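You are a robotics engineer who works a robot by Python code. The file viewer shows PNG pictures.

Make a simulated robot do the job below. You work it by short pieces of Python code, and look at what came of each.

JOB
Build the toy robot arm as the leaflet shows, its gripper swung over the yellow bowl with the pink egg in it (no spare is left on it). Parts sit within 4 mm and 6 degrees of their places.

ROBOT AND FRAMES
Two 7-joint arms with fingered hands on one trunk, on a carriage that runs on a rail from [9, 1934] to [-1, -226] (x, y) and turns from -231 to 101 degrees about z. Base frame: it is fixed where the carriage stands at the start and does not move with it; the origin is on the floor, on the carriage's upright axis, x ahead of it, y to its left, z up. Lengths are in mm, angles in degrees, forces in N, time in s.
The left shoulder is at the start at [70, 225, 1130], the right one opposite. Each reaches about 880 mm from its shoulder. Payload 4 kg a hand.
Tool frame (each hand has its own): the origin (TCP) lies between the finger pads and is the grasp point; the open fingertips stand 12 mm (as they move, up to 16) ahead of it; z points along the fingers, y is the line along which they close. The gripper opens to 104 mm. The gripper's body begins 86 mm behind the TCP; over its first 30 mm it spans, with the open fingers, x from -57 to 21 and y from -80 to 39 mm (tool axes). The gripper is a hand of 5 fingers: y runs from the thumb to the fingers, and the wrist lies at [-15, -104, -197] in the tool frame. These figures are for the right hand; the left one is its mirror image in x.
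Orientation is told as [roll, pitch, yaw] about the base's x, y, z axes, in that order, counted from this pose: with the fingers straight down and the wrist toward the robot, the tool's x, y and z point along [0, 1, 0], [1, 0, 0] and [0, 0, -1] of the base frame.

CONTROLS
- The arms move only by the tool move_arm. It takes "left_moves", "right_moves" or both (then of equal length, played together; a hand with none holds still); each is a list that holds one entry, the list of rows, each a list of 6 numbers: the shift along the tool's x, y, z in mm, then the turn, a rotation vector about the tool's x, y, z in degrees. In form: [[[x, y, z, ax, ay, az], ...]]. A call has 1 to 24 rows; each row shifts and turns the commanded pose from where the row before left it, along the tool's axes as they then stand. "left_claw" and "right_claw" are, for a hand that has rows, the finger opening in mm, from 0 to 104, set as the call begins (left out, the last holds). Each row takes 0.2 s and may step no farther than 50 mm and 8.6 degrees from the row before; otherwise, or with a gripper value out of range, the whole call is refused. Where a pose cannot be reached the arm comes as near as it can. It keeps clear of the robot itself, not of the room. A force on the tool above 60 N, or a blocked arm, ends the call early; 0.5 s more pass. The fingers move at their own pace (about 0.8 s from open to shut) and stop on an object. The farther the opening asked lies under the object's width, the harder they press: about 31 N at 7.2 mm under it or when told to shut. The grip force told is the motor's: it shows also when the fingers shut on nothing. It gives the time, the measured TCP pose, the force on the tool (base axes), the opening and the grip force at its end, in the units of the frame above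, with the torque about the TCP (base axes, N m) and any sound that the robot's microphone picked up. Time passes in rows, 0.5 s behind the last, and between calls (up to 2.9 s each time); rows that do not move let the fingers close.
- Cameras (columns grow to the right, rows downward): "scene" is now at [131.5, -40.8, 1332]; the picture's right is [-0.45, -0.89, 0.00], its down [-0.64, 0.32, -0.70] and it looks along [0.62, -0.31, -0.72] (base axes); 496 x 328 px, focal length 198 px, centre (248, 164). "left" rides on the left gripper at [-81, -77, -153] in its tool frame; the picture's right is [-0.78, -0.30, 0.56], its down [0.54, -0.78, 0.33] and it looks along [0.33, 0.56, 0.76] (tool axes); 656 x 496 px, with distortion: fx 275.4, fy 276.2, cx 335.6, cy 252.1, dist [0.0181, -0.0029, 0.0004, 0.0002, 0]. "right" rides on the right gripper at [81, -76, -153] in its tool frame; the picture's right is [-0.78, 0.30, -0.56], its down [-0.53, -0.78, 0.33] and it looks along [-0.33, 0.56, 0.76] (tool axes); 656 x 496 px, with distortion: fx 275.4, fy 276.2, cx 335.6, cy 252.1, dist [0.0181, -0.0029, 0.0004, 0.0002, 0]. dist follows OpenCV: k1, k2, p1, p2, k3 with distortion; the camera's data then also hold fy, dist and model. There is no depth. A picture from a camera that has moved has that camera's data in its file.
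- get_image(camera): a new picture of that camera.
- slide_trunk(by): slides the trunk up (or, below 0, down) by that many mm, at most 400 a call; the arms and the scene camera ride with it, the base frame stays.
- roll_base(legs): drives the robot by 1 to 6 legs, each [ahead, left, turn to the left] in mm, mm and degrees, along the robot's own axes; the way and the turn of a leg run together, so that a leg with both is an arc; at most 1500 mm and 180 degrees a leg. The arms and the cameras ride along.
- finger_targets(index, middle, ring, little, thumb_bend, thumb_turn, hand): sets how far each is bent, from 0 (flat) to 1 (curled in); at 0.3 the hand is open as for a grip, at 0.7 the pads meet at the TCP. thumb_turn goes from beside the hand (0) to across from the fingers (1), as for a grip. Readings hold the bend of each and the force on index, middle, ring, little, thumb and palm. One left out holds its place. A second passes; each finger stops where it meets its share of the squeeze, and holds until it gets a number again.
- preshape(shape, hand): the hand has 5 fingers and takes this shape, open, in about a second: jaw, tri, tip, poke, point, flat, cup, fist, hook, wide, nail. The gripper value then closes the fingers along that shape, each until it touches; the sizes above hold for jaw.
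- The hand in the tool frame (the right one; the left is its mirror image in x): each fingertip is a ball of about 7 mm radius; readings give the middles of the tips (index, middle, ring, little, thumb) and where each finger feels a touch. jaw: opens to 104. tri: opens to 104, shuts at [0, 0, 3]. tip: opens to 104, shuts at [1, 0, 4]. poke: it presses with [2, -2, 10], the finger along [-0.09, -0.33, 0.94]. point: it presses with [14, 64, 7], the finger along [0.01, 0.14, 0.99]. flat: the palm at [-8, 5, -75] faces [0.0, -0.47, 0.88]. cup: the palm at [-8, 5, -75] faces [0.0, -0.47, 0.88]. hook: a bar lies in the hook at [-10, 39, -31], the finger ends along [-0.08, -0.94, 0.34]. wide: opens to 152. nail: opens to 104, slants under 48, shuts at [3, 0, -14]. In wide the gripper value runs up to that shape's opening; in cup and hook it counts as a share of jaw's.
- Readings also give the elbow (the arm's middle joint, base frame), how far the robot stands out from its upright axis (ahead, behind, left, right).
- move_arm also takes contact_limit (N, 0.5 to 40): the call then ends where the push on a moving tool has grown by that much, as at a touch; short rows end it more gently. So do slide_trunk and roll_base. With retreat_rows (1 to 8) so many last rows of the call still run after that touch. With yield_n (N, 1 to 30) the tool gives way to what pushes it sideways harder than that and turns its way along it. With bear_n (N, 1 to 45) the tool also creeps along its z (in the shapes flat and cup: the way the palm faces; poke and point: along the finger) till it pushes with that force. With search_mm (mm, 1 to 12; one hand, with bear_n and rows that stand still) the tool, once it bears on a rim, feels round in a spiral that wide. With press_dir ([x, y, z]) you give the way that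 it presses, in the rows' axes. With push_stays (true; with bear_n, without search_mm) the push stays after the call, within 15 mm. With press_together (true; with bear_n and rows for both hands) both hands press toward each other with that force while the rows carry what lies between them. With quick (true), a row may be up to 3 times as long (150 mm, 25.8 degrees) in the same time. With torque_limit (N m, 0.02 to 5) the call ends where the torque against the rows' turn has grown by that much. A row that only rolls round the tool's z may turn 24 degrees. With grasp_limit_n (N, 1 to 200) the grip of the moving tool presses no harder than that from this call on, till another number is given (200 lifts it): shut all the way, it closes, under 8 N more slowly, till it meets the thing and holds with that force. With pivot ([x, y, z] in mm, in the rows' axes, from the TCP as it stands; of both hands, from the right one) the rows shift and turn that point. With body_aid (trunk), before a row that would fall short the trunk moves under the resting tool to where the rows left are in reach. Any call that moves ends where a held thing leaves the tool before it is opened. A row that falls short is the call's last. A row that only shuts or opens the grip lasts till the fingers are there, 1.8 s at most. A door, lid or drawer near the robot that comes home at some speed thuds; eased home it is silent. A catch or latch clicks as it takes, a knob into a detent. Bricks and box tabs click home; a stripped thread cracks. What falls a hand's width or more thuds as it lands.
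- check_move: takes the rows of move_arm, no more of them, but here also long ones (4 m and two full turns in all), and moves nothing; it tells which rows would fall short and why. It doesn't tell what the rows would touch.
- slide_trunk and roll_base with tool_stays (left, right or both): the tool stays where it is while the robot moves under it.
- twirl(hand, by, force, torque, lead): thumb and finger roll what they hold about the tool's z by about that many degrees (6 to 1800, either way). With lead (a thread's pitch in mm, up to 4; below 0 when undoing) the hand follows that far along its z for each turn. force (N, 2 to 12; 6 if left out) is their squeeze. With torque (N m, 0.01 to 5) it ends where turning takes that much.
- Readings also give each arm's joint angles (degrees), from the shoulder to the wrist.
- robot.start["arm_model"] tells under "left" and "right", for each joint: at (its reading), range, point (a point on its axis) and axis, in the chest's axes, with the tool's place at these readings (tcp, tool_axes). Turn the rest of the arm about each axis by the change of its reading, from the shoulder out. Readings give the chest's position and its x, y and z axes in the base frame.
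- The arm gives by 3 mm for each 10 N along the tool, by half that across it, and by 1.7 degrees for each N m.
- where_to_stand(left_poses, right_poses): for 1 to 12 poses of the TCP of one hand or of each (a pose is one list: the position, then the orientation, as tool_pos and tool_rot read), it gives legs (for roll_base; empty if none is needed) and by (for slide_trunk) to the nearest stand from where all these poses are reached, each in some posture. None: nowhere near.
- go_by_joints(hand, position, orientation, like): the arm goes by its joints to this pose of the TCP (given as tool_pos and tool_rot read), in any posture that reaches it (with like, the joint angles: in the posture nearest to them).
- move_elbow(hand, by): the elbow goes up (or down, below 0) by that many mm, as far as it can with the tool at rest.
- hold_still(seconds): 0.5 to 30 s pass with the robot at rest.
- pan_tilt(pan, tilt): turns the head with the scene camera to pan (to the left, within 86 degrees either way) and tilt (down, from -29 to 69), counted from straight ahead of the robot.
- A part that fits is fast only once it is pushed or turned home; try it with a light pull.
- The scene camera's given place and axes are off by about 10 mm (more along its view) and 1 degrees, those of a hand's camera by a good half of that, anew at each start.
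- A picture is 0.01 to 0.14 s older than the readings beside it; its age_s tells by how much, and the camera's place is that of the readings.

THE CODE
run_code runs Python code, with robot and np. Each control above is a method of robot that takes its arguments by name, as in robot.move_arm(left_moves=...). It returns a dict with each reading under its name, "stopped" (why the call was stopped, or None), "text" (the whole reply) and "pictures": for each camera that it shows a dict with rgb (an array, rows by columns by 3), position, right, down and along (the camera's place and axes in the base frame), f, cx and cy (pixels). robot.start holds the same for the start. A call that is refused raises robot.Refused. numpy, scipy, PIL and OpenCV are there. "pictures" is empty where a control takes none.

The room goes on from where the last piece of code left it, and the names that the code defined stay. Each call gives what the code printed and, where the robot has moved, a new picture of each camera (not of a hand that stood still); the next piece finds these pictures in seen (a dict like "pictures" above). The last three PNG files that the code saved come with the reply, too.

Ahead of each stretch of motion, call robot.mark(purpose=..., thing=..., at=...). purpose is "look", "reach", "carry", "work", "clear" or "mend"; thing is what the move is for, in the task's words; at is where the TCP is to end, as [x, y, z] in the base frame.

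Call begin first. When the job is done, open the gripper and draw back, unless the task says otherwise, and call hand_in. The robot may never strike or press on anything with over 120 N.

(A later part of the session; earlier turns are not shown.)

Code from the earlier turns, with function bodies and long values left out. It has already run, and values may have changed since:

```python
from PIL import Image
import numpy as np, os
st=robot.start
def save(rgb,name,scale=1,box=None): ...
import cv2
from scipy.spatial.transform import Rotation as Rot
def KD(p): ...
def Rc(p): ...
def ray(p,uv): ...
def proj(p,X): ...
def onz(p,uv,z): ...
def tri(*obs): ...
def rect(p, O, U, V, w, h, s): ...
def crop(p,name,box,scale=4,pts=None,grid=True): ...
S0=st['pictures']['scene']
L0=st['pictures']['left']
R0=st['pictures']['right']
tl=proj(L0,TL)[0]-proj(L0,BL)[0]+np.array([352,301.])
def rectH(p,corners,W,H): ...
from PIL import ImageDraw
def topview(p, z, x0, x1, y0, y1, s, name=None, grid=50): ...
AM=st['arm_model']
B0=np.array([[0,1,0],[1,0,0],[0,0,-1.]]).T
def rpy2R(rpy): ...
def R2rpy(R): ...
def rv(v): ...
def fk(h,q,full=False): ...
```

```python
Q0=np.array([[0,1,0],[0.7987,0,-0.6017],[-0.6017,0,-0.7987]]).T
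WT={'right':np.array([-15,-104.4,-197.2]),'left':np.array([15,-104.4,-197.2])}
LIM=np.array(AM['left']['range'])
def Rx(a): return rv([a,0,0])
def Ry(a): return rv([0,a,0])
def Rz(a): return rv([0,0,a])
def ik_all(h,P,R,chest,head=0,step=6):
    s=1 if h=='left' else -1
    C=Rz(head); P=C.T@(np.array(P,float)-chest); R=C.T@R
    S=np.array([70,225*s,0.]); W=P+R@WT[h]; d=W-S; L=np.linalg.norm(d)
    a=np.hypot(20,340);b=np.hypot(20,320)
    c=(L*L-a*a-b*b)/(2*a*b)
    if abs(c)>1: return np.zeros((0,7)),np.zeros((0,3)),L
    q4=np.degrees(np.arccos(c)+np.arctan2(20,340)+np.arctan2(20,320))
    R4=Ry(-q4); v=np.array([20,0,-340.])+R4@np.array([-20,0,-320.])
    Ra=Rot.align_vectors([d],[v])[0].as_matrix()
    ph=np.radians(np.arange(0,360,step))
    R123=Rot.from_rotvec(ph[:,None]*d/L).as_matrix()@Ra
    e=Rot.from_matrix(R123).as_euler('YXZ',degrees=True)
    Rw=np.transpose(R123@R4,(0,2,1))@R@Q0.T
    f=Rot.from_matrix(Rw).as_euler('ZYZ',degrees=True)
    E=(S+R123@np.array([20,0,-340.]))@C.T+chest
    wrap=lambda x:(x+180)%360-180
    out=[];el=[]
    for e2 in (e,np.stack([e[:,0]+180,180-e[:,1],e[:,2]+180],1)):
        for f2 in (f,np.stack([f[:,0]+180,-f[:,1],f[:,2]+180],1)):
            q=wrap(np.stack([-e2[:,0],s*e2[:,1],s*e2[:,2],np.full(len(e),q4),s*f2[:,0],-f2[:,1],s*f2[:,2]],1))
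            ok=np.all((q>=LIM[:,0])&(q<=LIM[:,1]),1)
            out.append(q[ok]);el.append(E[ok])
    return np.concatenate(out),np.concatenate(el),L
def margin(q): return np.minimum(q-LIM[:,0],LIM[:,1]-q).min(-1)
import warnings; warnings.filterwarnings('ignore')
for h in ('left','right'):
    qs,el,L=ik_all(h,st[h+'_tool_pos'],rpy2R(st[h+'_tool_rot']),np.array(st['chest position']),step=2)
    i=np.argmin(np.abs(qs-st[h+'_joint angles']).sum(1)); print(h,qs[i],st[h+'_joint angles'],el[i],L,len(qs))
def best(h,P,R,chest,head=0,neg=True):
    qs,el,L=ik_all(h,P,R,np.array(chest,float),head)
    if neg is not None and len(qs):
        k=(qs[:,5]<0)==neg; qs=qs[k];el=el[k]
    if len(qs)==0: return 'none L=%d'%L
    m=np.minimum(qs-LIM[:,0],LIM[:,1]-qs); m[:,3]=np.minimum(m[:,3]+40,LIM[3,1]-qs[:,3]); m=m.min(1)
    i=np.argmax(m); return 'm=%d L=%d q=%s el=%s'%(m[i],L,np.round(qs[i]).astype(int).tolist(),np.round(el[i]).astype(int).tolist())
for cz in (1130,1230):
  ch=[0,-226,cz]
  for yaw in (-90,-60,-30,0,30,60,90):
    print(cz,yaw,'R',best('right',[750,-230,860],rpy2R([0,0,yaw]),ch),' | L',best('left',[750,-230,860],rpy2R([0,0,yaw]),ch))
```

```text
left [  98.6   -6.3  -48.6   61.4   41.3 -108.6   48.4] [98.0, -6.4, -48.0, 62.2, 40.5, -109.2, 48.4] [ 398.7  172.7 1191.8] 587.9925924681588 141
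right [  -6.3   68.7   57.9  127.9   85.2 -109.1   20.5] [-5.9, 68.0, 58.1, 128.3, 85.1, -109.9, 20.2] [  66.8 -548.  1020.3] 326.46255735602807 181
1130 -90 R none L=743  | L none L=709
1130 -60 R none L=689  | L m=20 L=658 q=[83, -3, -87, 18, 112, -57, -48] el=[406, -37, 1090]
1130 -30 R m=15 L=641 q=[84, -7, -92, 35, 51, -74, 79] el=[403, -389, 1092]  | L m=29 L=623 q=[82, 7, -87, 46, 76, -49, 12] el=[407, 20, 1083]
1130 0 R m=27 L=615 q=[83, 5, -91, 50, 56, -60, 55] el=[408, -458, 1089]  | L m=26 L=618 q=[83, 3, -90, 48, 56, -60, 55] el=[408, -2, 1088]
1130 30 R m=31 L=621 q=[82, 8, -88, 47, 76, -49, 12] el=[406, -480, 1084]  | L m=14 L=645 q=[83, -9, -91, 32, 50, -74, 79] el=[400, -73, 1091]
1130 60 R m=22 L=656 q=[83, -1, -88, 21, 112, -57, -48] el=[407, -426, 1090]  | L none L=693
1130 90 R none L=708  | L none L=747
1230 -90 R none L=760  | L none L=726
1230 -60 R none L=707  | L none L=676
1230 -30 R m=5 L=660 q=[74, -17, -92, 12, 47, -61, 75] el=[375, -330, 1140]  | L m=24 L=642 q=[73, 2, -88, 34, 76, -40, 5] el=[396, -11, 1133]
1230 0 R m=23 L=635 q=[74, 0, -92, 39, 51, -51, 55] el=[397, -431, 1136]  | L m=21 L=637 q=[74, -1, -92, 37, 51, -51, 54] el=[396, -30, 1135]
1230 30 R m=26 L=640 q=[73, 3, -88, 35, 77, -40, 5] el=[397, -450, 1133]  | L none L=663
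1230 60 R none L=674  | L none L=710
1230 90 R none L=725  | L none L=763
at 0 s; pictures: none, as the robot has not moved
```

```python
CAM={}
for h,p in (('left',L0),('right',R0)):
    R=rpy2R(st[h+'_tool_rot']);P=np.array(st[h+'_tool_pos'])
    CAM[h]=(R.T@(p['position']-P),R.T@Rc(p)); print(h,CAM[h][0],np.round(CAM[h][1].T,4).tolist())
def camat(h,P,R):
    t,M=CAM[h]; M=R@M; p=dict(L0 if h=='left' else R0)
    p.update(position=np.array(P)+R@t,right=M[:,0],down=M[:,1],along=M[:,2]); return p
mask=np.zeros((496,656),np.uint8)
cv2.fillPoly(mask,[np.array([(0,280),(110,245),(240,175),(290,180),(348,228),(345,255),(310,265),(355,345),(405,380),(405,420),(370,420),(300,385),(240,350),(215,335),(180,380),(170,496),(0,496)])],1)
free=cv2.distanceTransform(1-np.pad(mask,1,constant_values=1),cv2.DIST_L2,3)[1:-1,1:-1]
BLl=np.array([805,110,802.]);U=np.array([0,-1,0.]);V=np.array([0.39,0,0.92]);Nl=np.array([-.92,0,.39])
g=np.array([BLl+U*u+V*v for u in np.linspace(5,400,9) for v in np.linspace(5,265,6)])
rng=np.random.default_rng(0);res=[]
for it in range(60000):
    P=rng.uniform([550,-200,900],[820,200,1200]);rpy=rng.uniform([-35,-60,-60],[35,10,60]);R=rpy2R(rpy)
    p=camat('left',P,R)
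    if ((g-p['position'])@p['along']).min()<50: continue
    uv=proj(p,g)
    if uv.min()<3 or uv[:,0].max()>652 or uv[:,1].max()>492: continue
    if free[uv[:,1].astype(int),uv[:,0].astype(int)].min()<2: continue
    hp=P+np.array([[0,0,0],[0,70,10],[45,60,-10],[0,-65,5],[50,50,-100]])@R.T
    if ((hp-BLl)@Nl).min()<55: continue
    du=proj(p,g+U)-uv;dv=proj(p,g+V)-uv
    sc=np.sqrt(np.abs(du[:,0]*dv[:,1]-du[:,1]*dv[:,0]))
    res.append((np.percentile(sc,15),sc.mean(),*P,*rpy))
res=np.array(sorted(res,reverse=True))
for r in res[:14]: print(np.round(r[:2],2).tolist(),r[2:],best('left',r[2:5],rpy2R(r[5:]),[0,0,1130]))
```

```text
left [ -81.6  -75.8 -153.5] [[-0.7759, -0.2961, 0.5572], [0.5351, -0.7765, 0.3327], [0.3341, 0.5563, 0.7608]]
right [  80.2  -78.  -152.2] [[-0.7761, 0.2963, -0.5566], [-0.5344, -0.7776, 0.3312], [-0.3346, 0.5545, 0.7619]]
[0.71, 0.77] [ 774.8   38.  1176.4   25.5   -6.4  -37.9] m=29 L=626 q=[112, 6, -93, 44, 81, -62, -2] el=[385, 241, 1257]
[0.7, 0.75] [ 806.7  101.2 1130.7   14.3  -16.8  -44.1] m=41 L=622 q=[106, 19, -93, 46, 102, -46, -19] el=[386, 316, 1218]
[0.69, 0.76] [ 717.9  127.  1092.4   28.5  -28.4  -46.9] m=48 L=473 q=[61, 26, -33, 96, 38, -64, -9] el=[351, 362, 996]
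[0.69, 0.81] [ 743.2  110.  1090.6   34.7  -26.9  -54.8] m=54 L=498 q=[76, 34, -58, 89, 47, -47, -3] el=[355, 402, 1072]
[0.68, 0.72] [ 716.    27.9 1161.8   32.5   -8.9  -42.6] m=39 L=551 q=[110, 17, -87, 74, 64, -66, 12] el=[382, 305, 1241]
[0.66, 0.7] [ 701.1   59.  1158.5   34.9  -13.7  -50. ] m=50 L=507 q=[112, 28, -93, 87, 65, -55, 13] el=[358, 366, 1245]
[0.66, 0.74] [ 748.4  188.8 1103.3   28.5  -26.5  -51.9] m=59 L=517 q=[73, 38, -47, 84, 62, -52, -19] el=[338, 424, 1064]
[0.65, 0.74] [ 808.4   82.3 1171.9   21.8  -15.8  -53. ] m=37 L=633 q=[108, 14, -91, 40, 105, -49, -32] el=[387, 290, 1235]
[0.65, 0.67] [ 722.   118.  1163.3   12.1  -18.4  -32.6] m=56 L=537 q=[108, 33, -86, 78, 76, -56, 17] el=[351, 394, 1222]
[0.64, 0.67] [ 691.1   78.9 1171.1   13.3  -27.9  -32.8] m=51 L=484 q=[95, 34, -69, 93, 54, -61, 29] el=[361, 399, 1164]
[0.64, 0.65] [593.4 189.8 912.8 -29.4 -31.5   3.4] m=25 L=372 q=[12, 6, 8, 119, 34, -62, 4] el=[159, 265, 804]
[0.64, 0.73] [726.2 160.5 943.6 -31.1 -28.3  -6.6] m=59 L=515 q=[48, 37, -38, 85, 63, -35, 20] el=[288, 420, 956]
[0.64, 0.67] [ 701.3   67.  1159.9    1.9  -24.9  -18.1] m=54 L=502 q=[109, 32, -89, 88, 61, -57, 50] el=[354, 386, 1226]
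[0.63, 0.74] [ 756.3  166.6 1107.6   27.6  -29.8  -54.3] m=62 L=525 q=[81, 41, -61, 82, 71, -40, -16] el=[338, 434, 1099]
at 0 s; pictures: none, as the robot has not moved
```

```python
def lookopt(h,g,lo,hi,N=40000,chest=[0,0,1130],clear=55,top=10):
    res=[]
    for it in range(N):
        x=rng.uniform(lo,hi);P=x[:3];R=rpy2R(x[3:])
        p=camat(h,P,R)
        if ((g-p['position'])@p['along']).min()<50: continue
        uv=proj(p,g)
        if uv.min()<3 or uv[:,0].max()>652 or uv[:,1].max()>492: continue
        uu=uv[:,0] if h=='left' else np.clip(671-uv[:,0],0,655)
        if free[uv[:,1].astype(int),uu.astype(int)].min()<2: continue
        s=1 if h=='left' else -1
        hp=P+np.array([[0,0,0],[0,70,10],[45*s,60,-10],[0,-65,5],[50*s,50,-100]])@R.T
        if ((hp-BLl)@Nl).min()<clear or hp[:,2].min()<890: continue
        du=proj(p,g+U)-uv;dv=proj(p,g+V)-uv
        sc=np.sqrt(np.abs(du[:,0]*dv[:,1]-du[:,1]*dv[:,0]))
        res.append((np.percentile(sc,15),sc.mean(),*x))
    res=np.array(sorted(res,reverse=True))
    for r in res[:top]: print(np.round(r[:2],2).tolist(),r[2:],best(h,r[2:5],rpy2R(r[5:]),chest))
g=np.array([BLl+U*u+V*v for u in np.linspace(5,240,7) for v in np.linspace(5,180,5)])
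lookopt('left',g,[600,-50,900,-35,-50,-40],[800,200,1100,35,0,30],60000,top=14)
```

```text
[1.0, 1.08] [ 768.5  167.2 1002.9   30.5  -23.5  -39.9] m=59 L=515 q=[79, 38, -74, 85, 37, -44, 17] el=[347, 417, 1081]
[0.97, 1.02] [766.2 115.6 990.6  11.1 -29.2 -25.7] m=57 L=520 q=[86, 35, -87, 83, 35, -39, 48] el=[360, 402, 1111]
[0.96, 1.09] [745.7 125.1 945.7 -32.1 -25.1  21.7] m=53 L=491 q=[55, 31, -52, 91, 11, -54, 81] el=[323, 385, 967]
[0.96, 1.06] [730.2 136.5 937.4  -1.2 -29.3  -8.3] m=51 L=484 q=[52, 29, -46, 93, 17, -56, 41] el=[317, 380, 954]
[0.96, 0.99] [ 797.6   91.7 1054.8   12.3  -29.   -34. ] m=51 L=562 q=[97, 29, -93, 71, 61, -31, 27] el=[376, 371, 1164]
[0.95, 1.01] [ 773.1  140.8 1013.1   22.1  -15.2  -34.1] m=53 L=548 q=[92, 31, -87, 75, 55, -48, 18] el=[372, 382, 1141]
[0.94, 1.07] [755.9  85.  995.9  26.6 -36.6 -36.5] m=54 L=496 q=[72, 32, -72, 90, 11, -44, 43] el=[356, 387, 1042]
[0.94, 0.99] [ 776.2   97.7 1010.7    2.4  -36.   -24.7] m=57 L=528 q=[86, 35, -88, 81, 34, -28, 54] el=[360, 403, 1112]
[0.94, 0.95] [758.  165.6 963.8   1.  -27.  -21.9] m=62 L=524 q=[72, 40, -68, 82, 49, -38, 28] el=[333, 427, 1052]
[0.94, 1.11] [718.3 115.  921.1 -21.8 -22.6  17. ] m=49 L=479 q=[54, 29, -52, 94, 12, -64, 74] el=[323, 375, 958]
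[0.93, 1.05] [724.5 119.4 928.9 -26.8 -31.4  16.1] m=48 L=472 q=[43, 26, -40, 96, 2, -53, 67] el=[293, 361, 911]
[0.93, 1.0] [726.1 172.7 924.8 -34.4 -25.1  16.2] m=50 L=481 q=[40, 31, -31, 94, 21, -46, 57] el=[272, 390, 911]
[0.93, 1.08] [734.8 102.3 924.4 -30.7 -21.5  21.5] m=53 L=492 q=[62, 32, -66, 91, 14, -56, 92] el=[337, 390, 998]
[0.93, 1.1] [732.1  88.3 932.3 -26.9 -23.6  23.6] m=52 L=490 q=[76, 31, -85, 91, 15, -62, 106] el=[364, 383, 1061]
at 0 s; pictures: none, as the robot has not moved
```

```python
from scipy.spatial.transform import Slerp
DB=[]; S={'r':st}
def logpics(r,tag=''):
    for c,p in r.get('pictures',{}).items():
        p=dict(p); p['cam']=c; p['tag']=tag; p['id']=len(DB); p['time']=r.get('time')
        rr=S['r']
        if c!='scene':
            p['P']=np.array(rr[c+'_tool_pos']); p['R']=rpy2R(rr[c+'_tool_rot']); p['grip']=rr[c+'_grip_width']; p['shape']=rr[c+'_shape']; p['tips']=np.array(rr[c+'_fingertips'])
        else:
            p['chest']=np.array(rr['chest position']); p['pt']=rr['head pan, tilt']
        DB.append(p); S[c]=p
logpics(st,'start')
def upd(r,tag=''):
    if 'left_tool_pos' in r or 'right_tool_pos' in r:
        d=dict(S['r']); d.update(r); S['r']=d
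    logpics(r,tag); return r
def pose(h): r=S['r']; return np.array(r[h+'_tool_pos'],float),rpy2R(r[h+'_tool_rot'])
def show(*hs):
    r=S['r']; print('t',r['time'],'stopped:',r.get('stopped'),'chest',r['chest position'],r['robot x, y, heading'])
    for h in hs: print(h,r[h+'_tool_pos'],r[h+'_tool_rot'],'F',r[h+'_ft_force'],'M',r[h+'_moment'],'w',r[h+'_grip_width'],'gf',r[h+'_gripper_force'],r[h+'_shape'],'ff',r[h+'_finger forces'],'\n   q',r[h+'_joint angles'],'el',r[h+'_elbow'])
def dense(start,wps,blend=40):
    # wps: (P,R[,speed mm/row[,blend]]) -> dense arrays and time (rows)
    Ps=[np.array(start[0],float)]+[np.array(w[0],float) for w in wps]; Rs=[start[1]]+[w[1] for w in wps]
    vs=[w[2] if len(w)>2 else 42 for w in wps]; bs=[w[3] if len(w)>3 else blend for w in wps]
    n=len(wps); sl=Slerp(np.arange(n+1),Rot.from_matrix(np.array(Rs)))
    u=np.linspace(0,n,n*200+1); i=np.minimum(u.astype(int),n-1); f=u-i
    Ps=np.array(Ps); P=Ps[i]+(Ps[i+1]-Ps[i])*f[:,None]
    Ls=np.maximum(np.linalg.norm(np.diff(Ps,axis=0),axis=1),1e-6)
    for k in range(1,n):
        a=min(bs[k-1]/Ls[k-1],0.5);b=min(bs[k-1]/Ls[k],0.5)
        if bs[k-1]<=0: continue
        m=(u>k-a)&(u<k+b); t=np.where(u[m]<k,0.5*(u[m]-(k-a))/a,0.5+0.5*(u[m]-k)/b)[:,None]
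        A=Ps[k]+(Ps[k-1]-Ps[k])*a;Bq=Ps[k]+(Ps[k+1]-Ps[k])*b
        P[m]=(1-t)**2*A+2*t*(1-t)*Ps[k]+t*t*Bq
    R=sl(u); dp=np.linalg.norm(np.diff(P,axis=0),axis=1); da=np.degrees((R[:-1].inv()*R[1:]).magnitude())
    v=np.array(vs,float)[i[:-1]]
    T=np.concatenate([[0],np.cumsum(np.maximum(dp/v,da/np.minimum(7.2,np.maximum(v/3.,1.5)))+1e-9)])
    return P,R,T
def sample(D,N):
    P,R,T=D; w=np.ones(N)
    if N>=4: w[0]=0.6;w[-1]=0.5
    s=np.cumsum(w)/w.sum()*T[-1]; idx=np.interp(s,T,np.arange(len(T)))
    sl=Slerp(np.arange(len(T)),R)
    return np.stack([np.interp(idx,np.arange(len(T)),P[:,k]) for k in range(3)],1),sl(np.clip(idx,0,len(T)-1)).as_matrix()
def torows(start,P,R):
    p,r=start; rows=[]
    for Pi,Ri in zip(P,R):
        rows.append([float(x) for x in np.round(np.concatenate([r.T@(Pi-p),Rot.from_matrix(r.T@Ri).as_rotvec(degrees=True)]),3)]); p,r=Pi,Ri
    return rows
def plan(left=None,right=None,N=None):
    D={h:dense(pose(h),w) for h,w in (('left',left),('right',right)) if w}
    T=max(d[2][-1] for d in D.values())
    if N is None: N=int(np.ceil(T)) if T<=3 else int(np.ceil(T+0.9))
    N=max(N,1)
    return {h:torows(pose(h),*sample(d,N)) for h,d in D.items()}
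def chk(left=None,right=None):
    rows=plan(left,right); n=len(next(iter(rows.values())))
    if n>24: rows=plan(left,right,N=24)
    r=robot.check_move(**{h+'_moves':[v] for h,v in rows.items()}); print('check (%d rows):'%n,r['text']); return r
def move(left=None,right=None,tag='',N=None,still=0,verbose=True,**kw):
    rows=plan(left,right,N)
    for h in rows: rows[h]+= [[0]*6]*still
    n=len(next(iter(rows.values()))); k=int(np.ceil(n/24)); m=int(np.ceil(n/k))
    for a in range(0,n,m):
        r=robot.move_arm(**{h+'_moves':[v[a:a+m]] for h,v in rows.items()},**kw); upd(r,tag)
        if r['stopped']: break
    extra=[l for l in r['text'].split('\n') if l.split(':')[0] not in st and l.strip()]
    if verbose: show(*rows.keys())
    if extra: print('  >>',extra)
    return r
wl=[([730,136,940],rpy2R([0,-29,-8]))]
r=chk(left=[([640,60,1060],rpy2R([0,-15,-4]))]+wl)
robot.mark(purpose='look',thing='leaflet',at=[730,136,940])
r=move(left=[([650,70,1050],rpy2R([0,-16,-4]),42,100)]+wl,tag='leaf1')
print(r['text']); print(r['pictures'].keys())
```

```text
check (10 rows): every row is in reach
left fingertips at the last pose, as now bent (base frame): [[781.0, 123.0, 965.0], [785.0, 140.0, 965.0], [786.0, 157.0, 969.0], [776.0, 173.0, 984.0], [680.0, 143.0, 909.0]]
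t 2.5 stopped: None chest [0.7, -0.1, 1130.9] [-1.9, -0.9, -0.1]
left [729.3, 135.5, 941.3] [0.0, -29.0, -8.1] F [-0.1, -0.2, 0.0] M [0.03, -0.01, 0.01] w 103.6 gf 0.0 jaw ff [0.0, 0.0, 0.0, 0.1, 0.0, 0.1] 
   q [65.6, 36.3, -66.8, 92.9, 19.7, -53.3, 57.4] el [334.1, 410.8, 1020.6]
  >> ["left joints allow a turn about the tool's z of: [40.0, -170.0]"]
time: 2.5
left_tool_pos: [729.3, 135.5, 941.3]
left_tool_rot: [0.0, -29.0, -8.1]
left_ft_force: [-0.1, -0.2, 0.0]
left_moment: [0.03, -0.01, 0.01]
left_grip_width: 103.6
left_gripper_force: 0.0
left_shape: jaw
left_bend: [0.3, 0.3, 0.3, 0.3, 0.3, 0.97]
left_finger forces: [0.0, 0.0, 0.0, 0.1, 0.0, 0.1]
left_fingertips: [[-5.9, 58.3, 3.3], [11.2, 59.0, 4.1], [27.6, 60.4, -0.1], [43.3, 57.2, -18.8], [-0.3, -58.7, 2.2]]
left_joint angles: [65.6, 36.3, -66.8, 92.9, 19.7, -53.3, 57.4]
left_elbow: [334.1, 410.8, 1020.6]
right_tool_pos: [341.5, -446.0, 1080.6]
right_tool_rot: [0.1, 0.0, 0.0]
right_ft_force: [-0.5, -0.1, 0.2]
right_moment: [0.02, 0.0, -0.04]
right_grip_width: 103.8
right_gripper_force: 0.1
right_shape: jaw
right_bend: [0.3, 0.3, 0.3, 0.3, 0.3, 0.97]
right_finger forces: [0.0, 0.0, 0.0, 0.0, 0.0, 0.1]
right_fingertips: [[6.3, 58.0, 2.6], [-11.3, 59.2, 3.8], [-27.9, 58.6, 0.0], [-42.2, 56.4, -19.2], [0.1, -58.7, 2.2]]
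right_joint angles: [-6.0, 67.8, 58.1, 128.4, 84.9, -109.9, 20.1]
right_elbow: [66.8, -548.5, 1018.3]
left joints allow a turn about the tool's z of: [40.0, -170.0]
trunk travel left (down, up): [-625.0, 315.0]
robot x, y, heading: [-1.9, -0.9, -0.1]
stands out: [795.0, 228.0, 2155.0, 615.0]
chest position: [0.7, -0.1, 1130.9]
chest axes: [[1.0, 0.0, 0.0], [0.0, 1.0, 0.0001], [0.0, -0.0001, 1.0]]
head pan, tilt: [-26.6, 45.8]
dict_keys([])
at 3 s; pictures: scene, left
```

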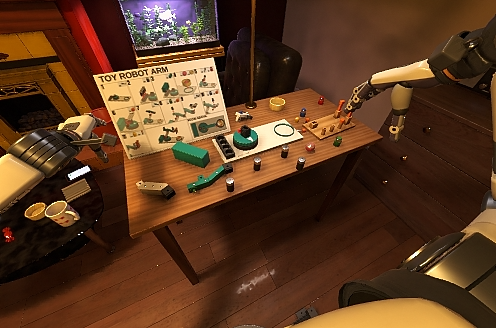

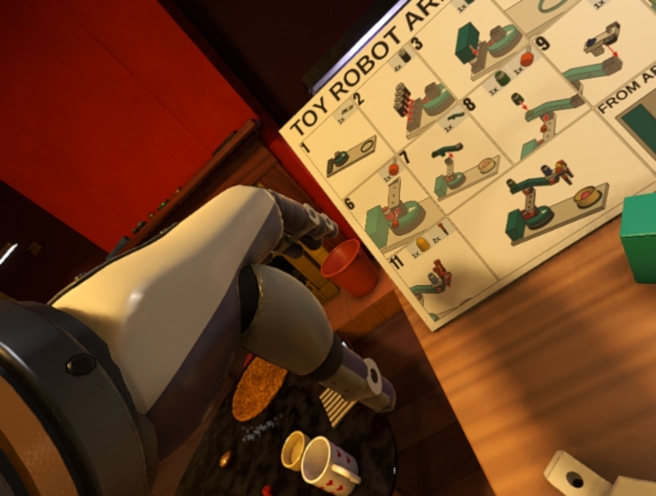

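```python
def snap(*cams,tag=''):
    out=[]
    for c in cams:
        r=robot.get_image(camera=c); upd(r,tag); out.append(S[c])
    return out[0] if len(out)==1 else out
r=robot.get_image(camera='left'); print(r.keys(), r['text'][:300])
L1=snap('left',tag='leaf1'); S1=snap('scene')
# homography from grid crossings
def rectH2(p,pix,mm,box,s):
    K,D=KD(p)
    c=cv2.undistortPoints(np.array(pix,float).reshape(-1,1,2),K,D,P=K).reshape(-1,2)
    M,_=cv2.findHomography(np.array(mm,float),c)
    cs=cv2.perspectiveTransform(np.array([[box[0],box[1]],[box[2],box[1]],[box[2],box[3]],[box[0],box[3]]],float).reshape(-1,1,2),M).reshape(-1,2)
    x=(cs[:,0]-K[0,2])/K[0,0];y=(cs[:,1]-K[1,2])/K[1,1]
    pp=proj(dict(p,position=np.zeros(3),right=np.array([1.,0,0]),down=np.array([0,1.,0]),along=np.array([0,0,1.])),np.stack([x,y,np.ones(4)],1))
    return rectH(p,pp,int((box[2]-box[0])*s),int((box[3]-box[1])*s))
pix=[(279,131),(433,331),(498,281),(595,110),(446,214)]
mm=[(0,0),(0,290),(86,283),(248,195),(90,195)]
Image.fromarray(rectH2(L1,pix,mm,(0,100,260,295),6)).save('a.png')
crop(L1,'b.png',(370,130,630,340),6,grid=False)
crop(L1,'c.png',(430,0,656,170),6,grid=False)
```

```text
dict_keys(['stopped', 'text', 'taken', 'pictures']) taken
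at 3 s; pictures: a.png, b.png, c.png
```

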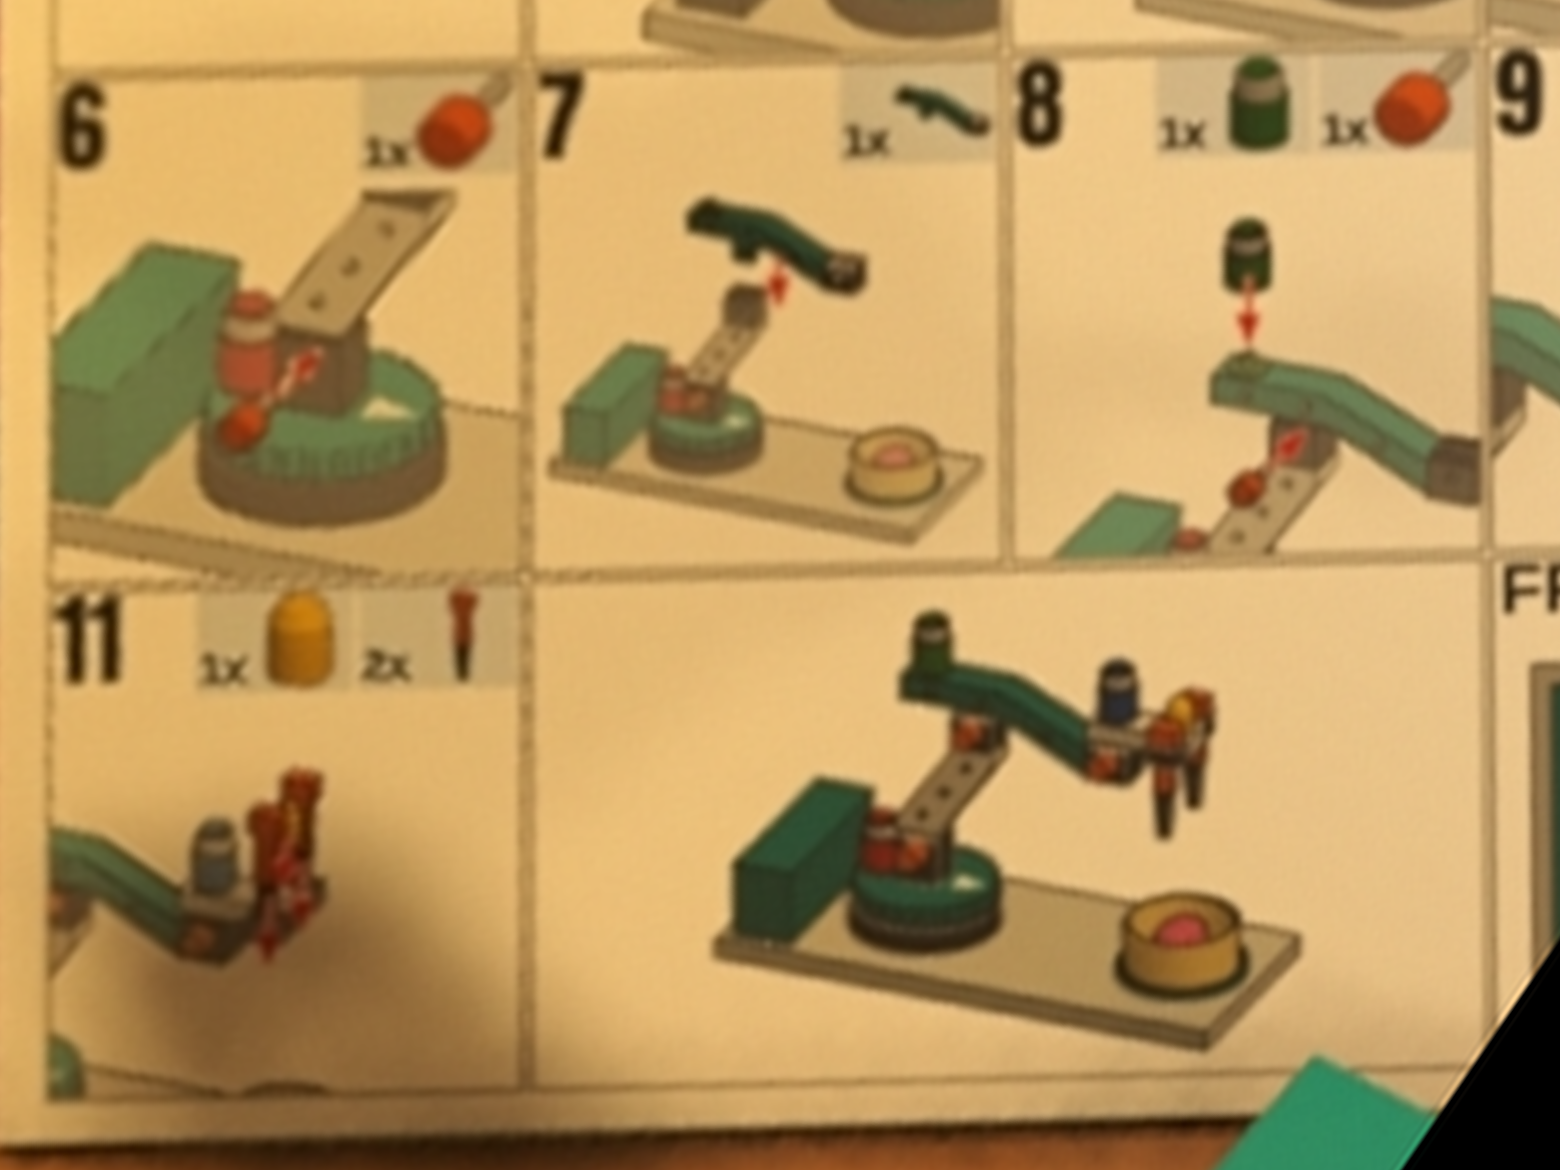

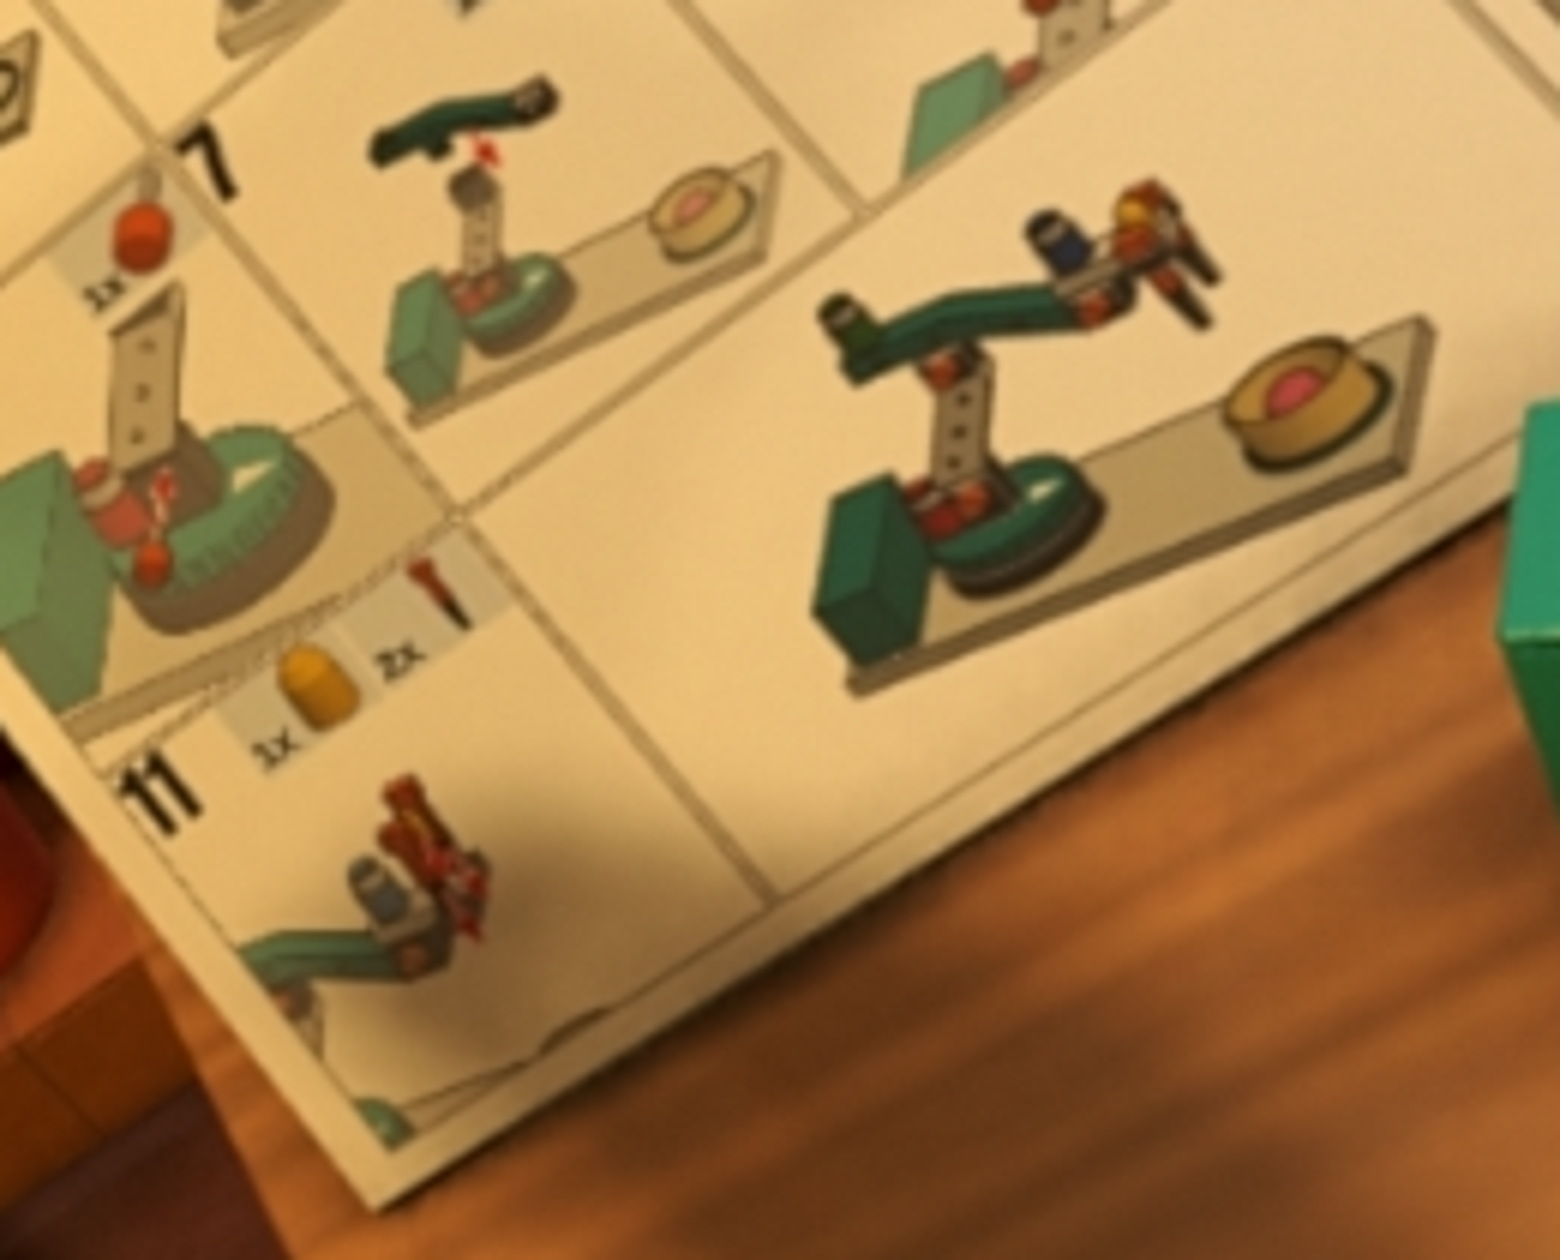

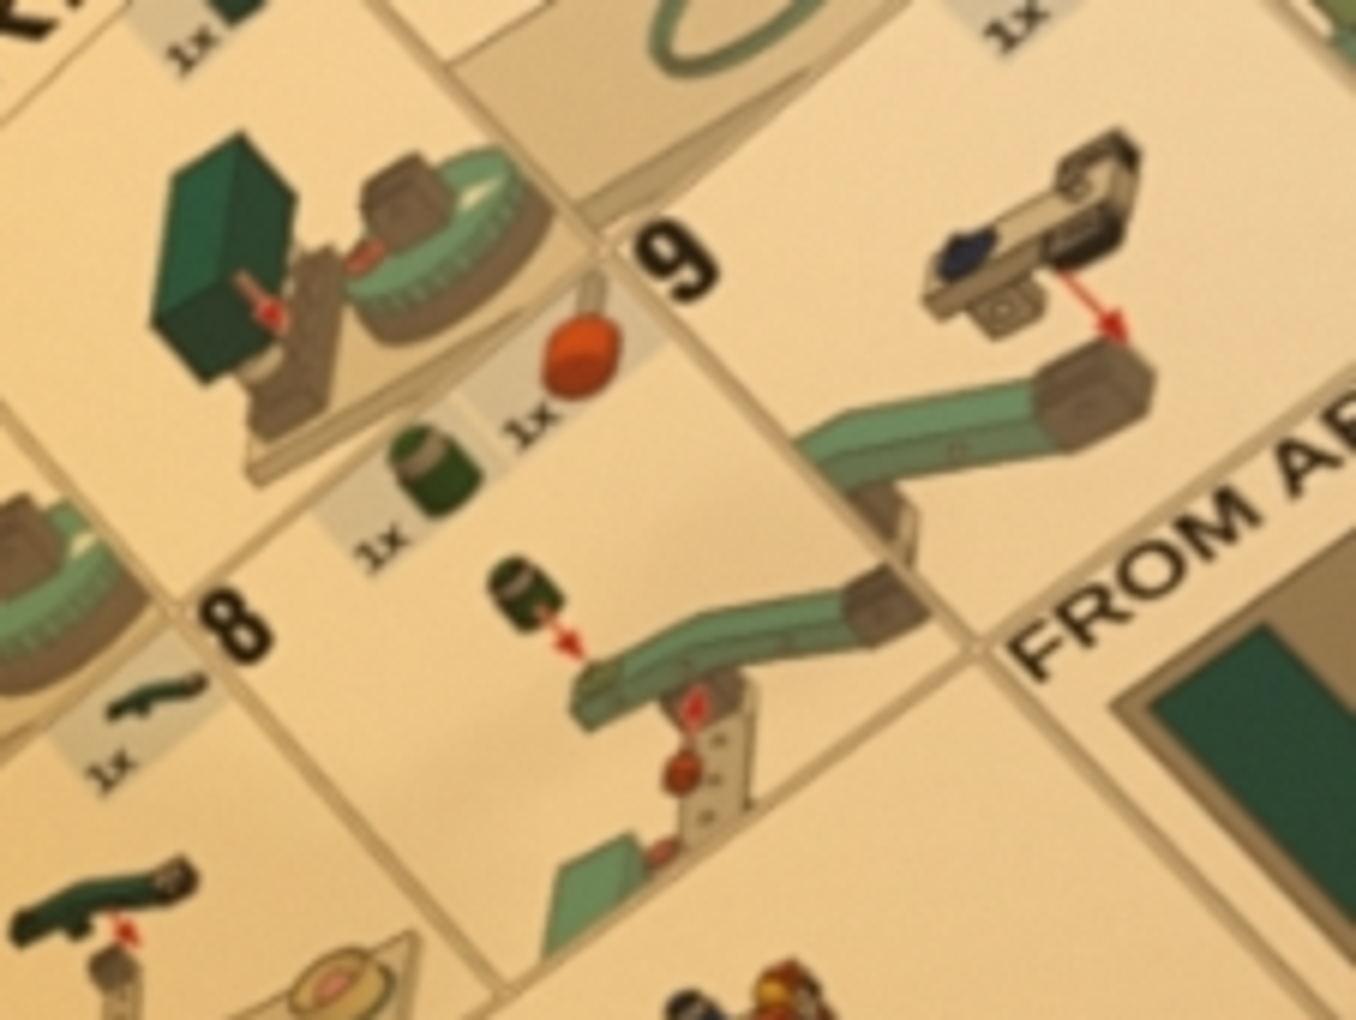

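```python
robot.mark(purpose='reach',thing='cells',at=[729,-90,941])
r=upd(robot.roll_base(legs=[[0,-224,0]])); show('left','right')
L2,R2,S2=snap('left','right','scene',tag='rolled')
```

```text
t 4.7 stopped: None chest [-0.6, -222.3, 1130.9] [-3.4, -225.4, -0.0]
left [728.4, -89.8, 941.9] [0.0, -29.0, -8.2] F [0.2, 0.0, -0.3] M [0.01, 0.02, 0.03] w 103.6 gf 0.1 jaw ff [0.0, 0.1, 0.1, 0.0, 0.0, 0.0] 
   q [65.6, 36.3, -66.8, 92.9, 19.6, -53.4, 57.4] el [331.6, 187.5, 1022.4]
right [339.1, -670.2, 1079.5] [0.2, 0.0, -0.1] F [0.0, -0.2, -0.1] M [0.01, 0.02, 0.01] w 103.8 gf 0.0 jaw ff [0.0, 0.1, 0.0, 0.1, 0.1, 0.0] 
   q [-6.0, 67.8, 58.1, 128.4, 84.9, -109.9, 20.1] el [65.7, -765.4, 1016.2]
at 5 s; pictures: scene, right, left
```

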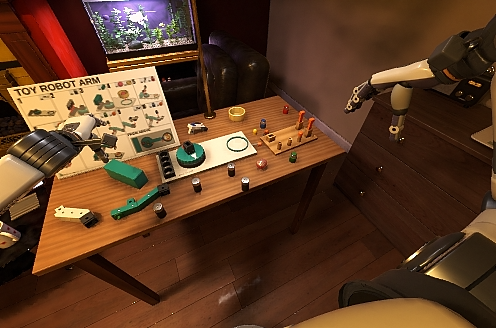

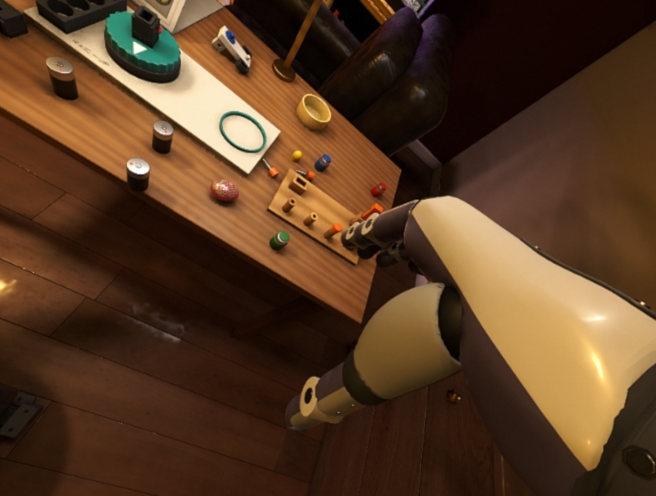

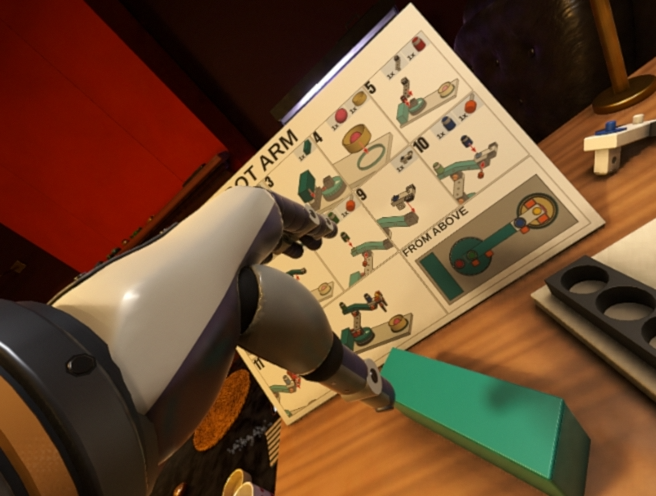

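```python
pix=[(411,2),(606,223),(287,425),(401,252)]
mm=[(410,0),(410,290),(0,290),(247,195)]
Image.fromarray(rectH2(L2,pix,mm,(230,15,412,292),5.5)).save('a.png')
crop(R2,'b.png',(195,10,400,270),6)
crop(L2,'c.png',(520,70,656,400),4)
```

```text
at 5 s; pictures: a.png, b.png, c.png
```

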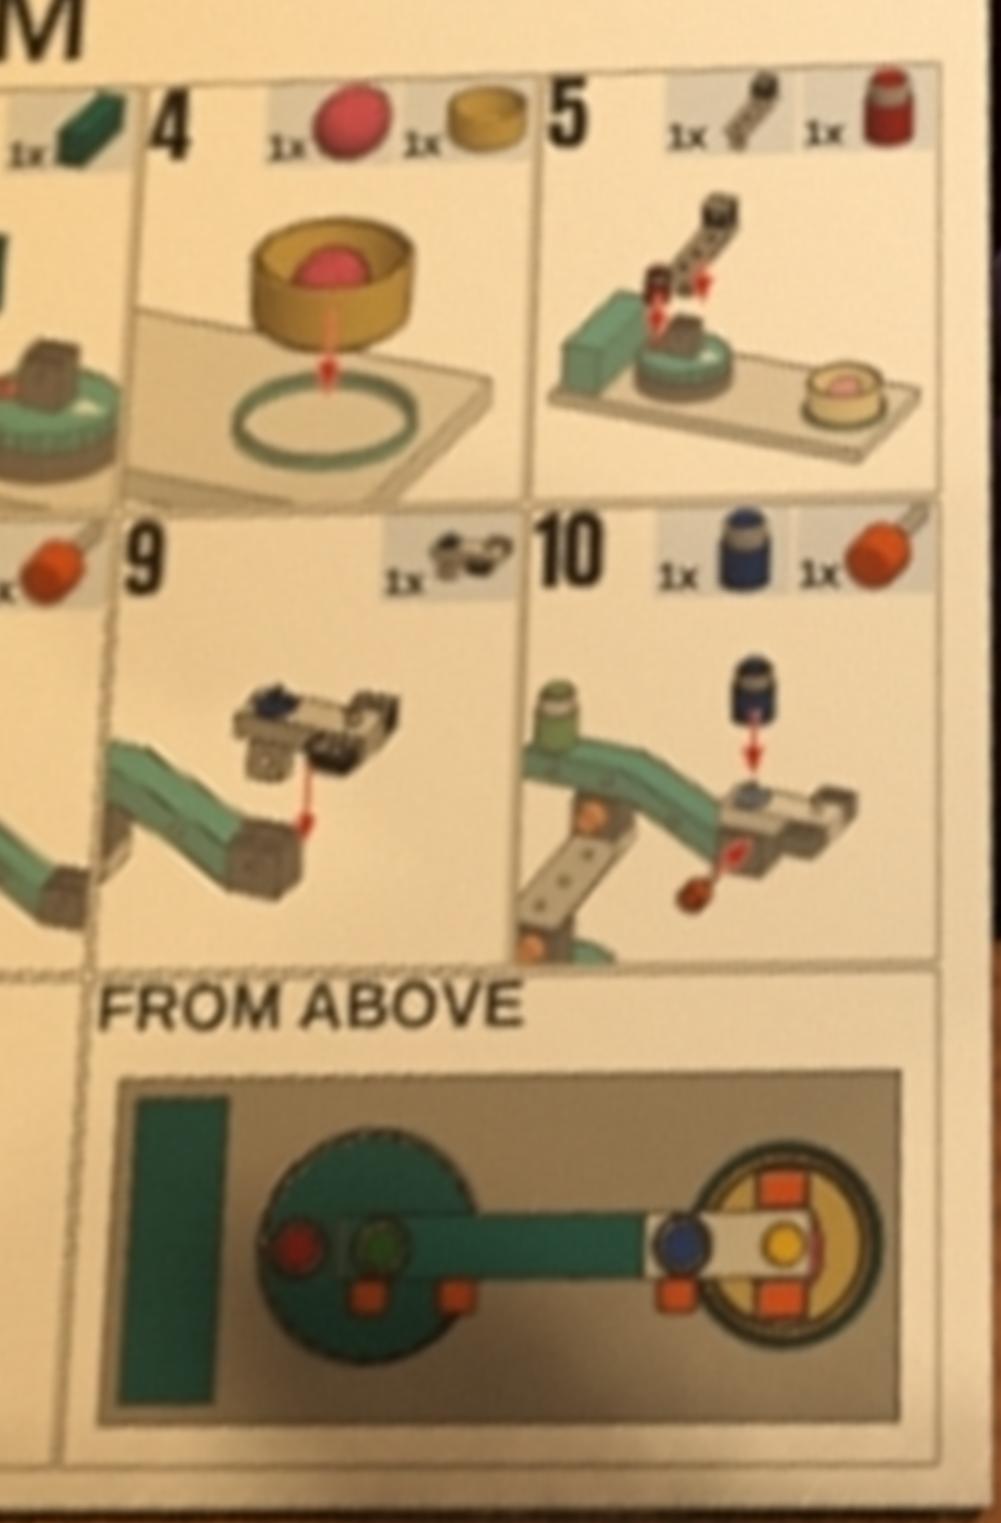

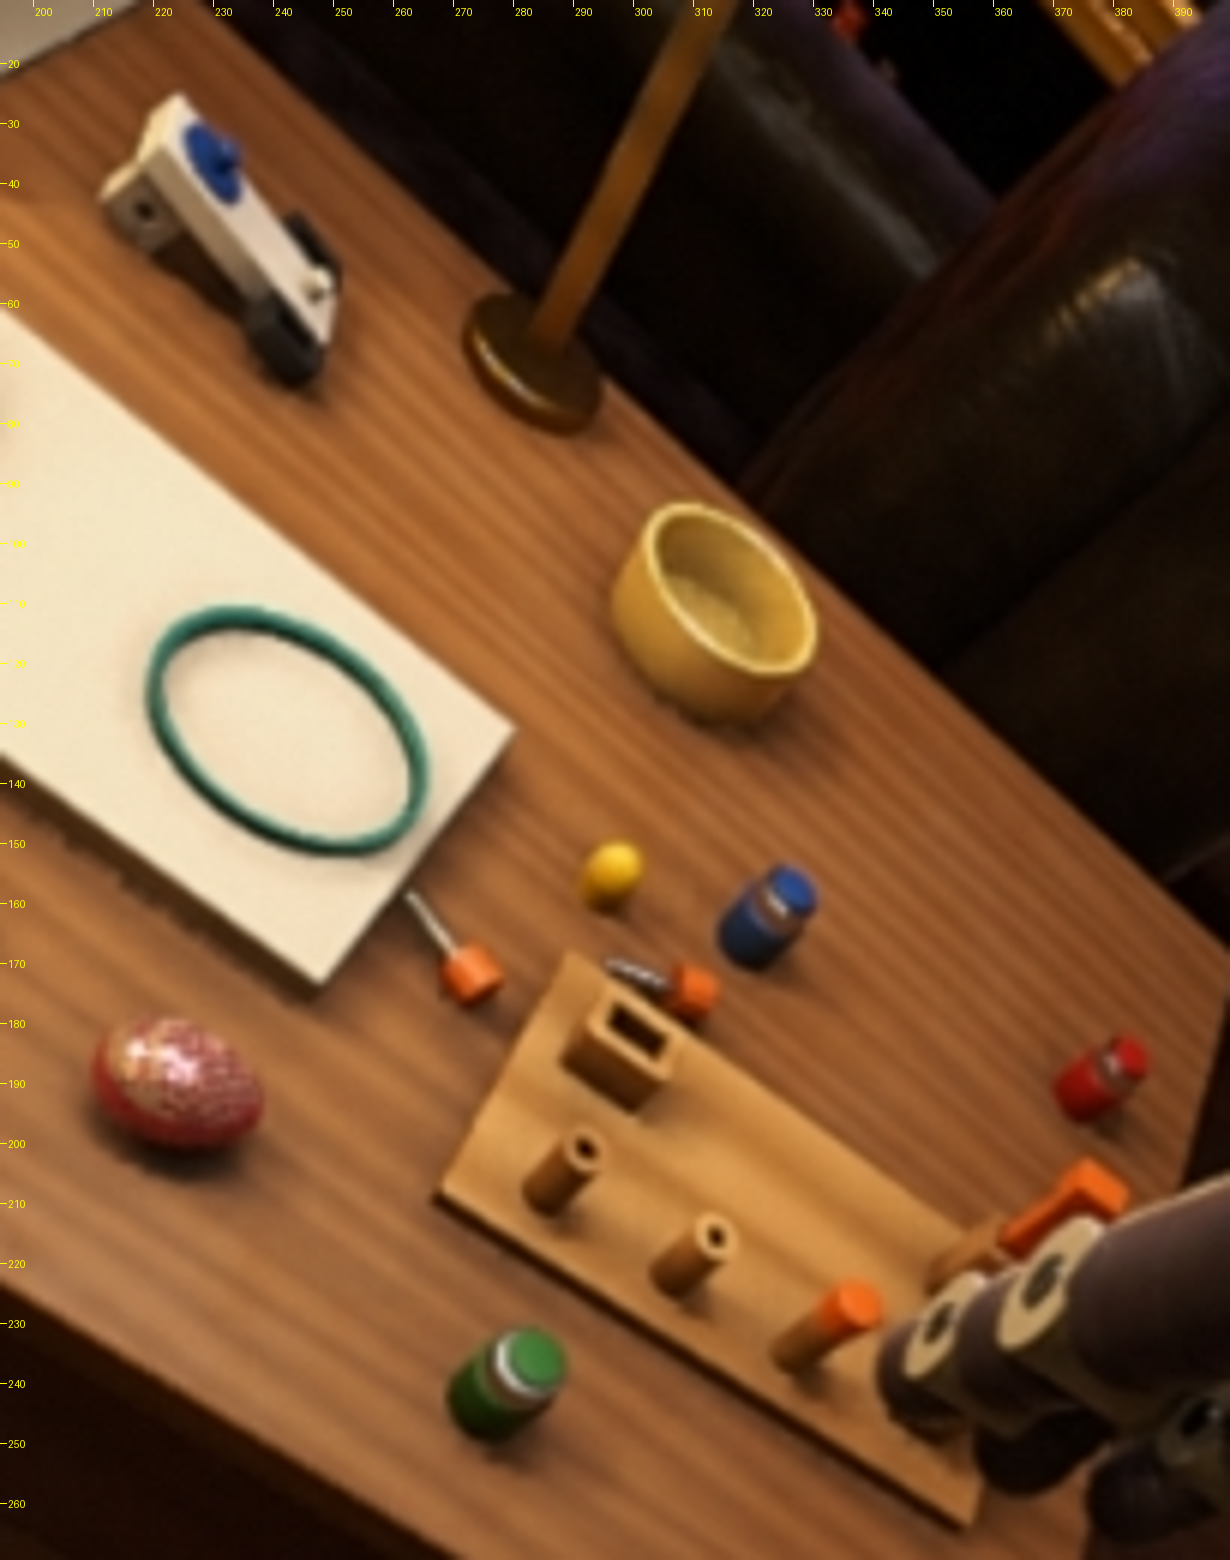

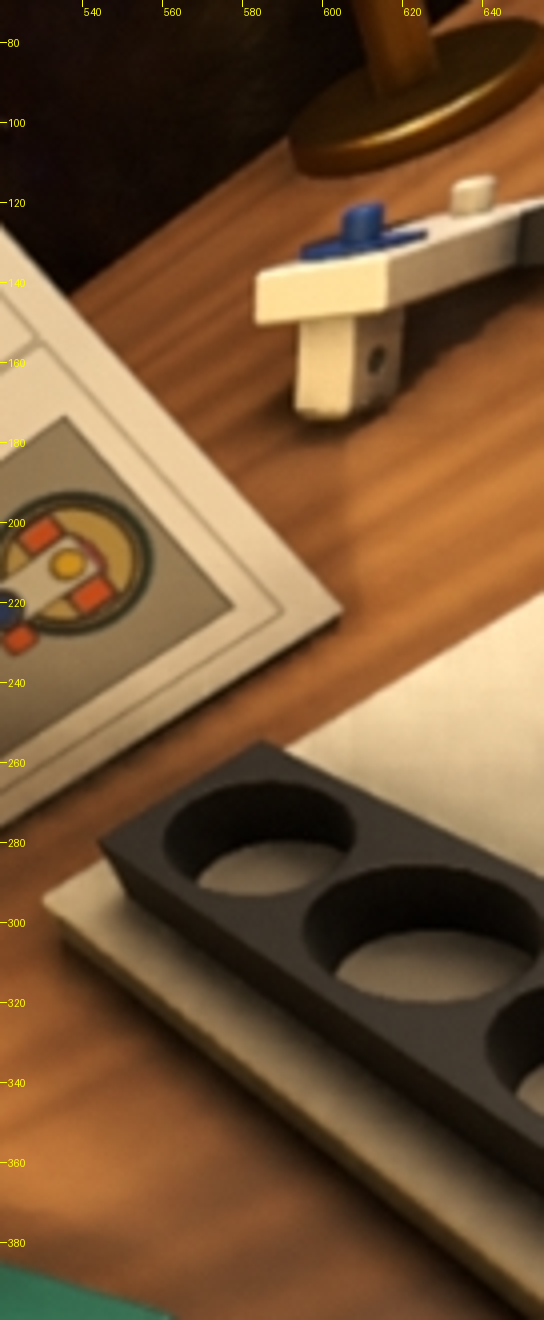

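```python
np.set_printoptions(precision=2,suppress=True,linewidth=200)
for p in DB:
    if p['cam']=='scene': print(p['id'],'scene',p['position'],p['chest'],p['position']-p['chest'],p['along']); continue
    t=p['R'].T@(p['position']-p['P']); M=p['R'].T@Rc(p)
    print(p['id'],p['cam'],t,Rot.from_matrix(CAM[p['cam']][1].T@M).as_rotvec(degrees=True),p['position'],p['P'])
print([m for m in dir(robot) if not m.startswith('_')])
```

```text
0 scene [ 131.5  -40.8 1332. ] [  -1.9   -0.1 1128.6] [133.4 -40.7 203.4] [ 0.62 -0.31 -0.72]
1 right [  80.17  -78.   -152.16] [ 0.  0. -0.] [ 263.5 -366.  1232.9] [ 341.5 -445.9 1080.6]
2 left [ -81.64  -75.84 -153.46] [-0. -0.  0.] [ 546.3 -145.  1347.8] [ 622.   -63.5 1194.2]
3 left [ -80.95  -76.41 -152.57] [-0.06  0.01  0.12] [ 578.5   75.2 1037.7] [729.3 135.5 941.3]
4 scene [ 131.4  -41.  1333.3] [   0.7   -0.1 1130.9] [130.7 -40.9 202.4] [ 0.62 -0.31 -0.72]
5 left [ -80.2   -75.99 -151.88] [-0.09 -0.03  0.03] [ 578.3 -149.2 1037.9] [728.4 -89.8 941.9]
6 right [  81.5   -76.54 -153.42] [ 0.01  0.15 -0.07] [ 262.7 -589.1 1233.2] [ 339.1 -670.2 1079.5]
7 scene [ 130.4 -264.  1333.3] [  -0.6 -222.3 1130.9] [131.  -41.7 202.4] [ 0.62 -0.31 -0.72]
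['Refused', 'start']
at 5 s; pictures: none, as the robot has not moved
```

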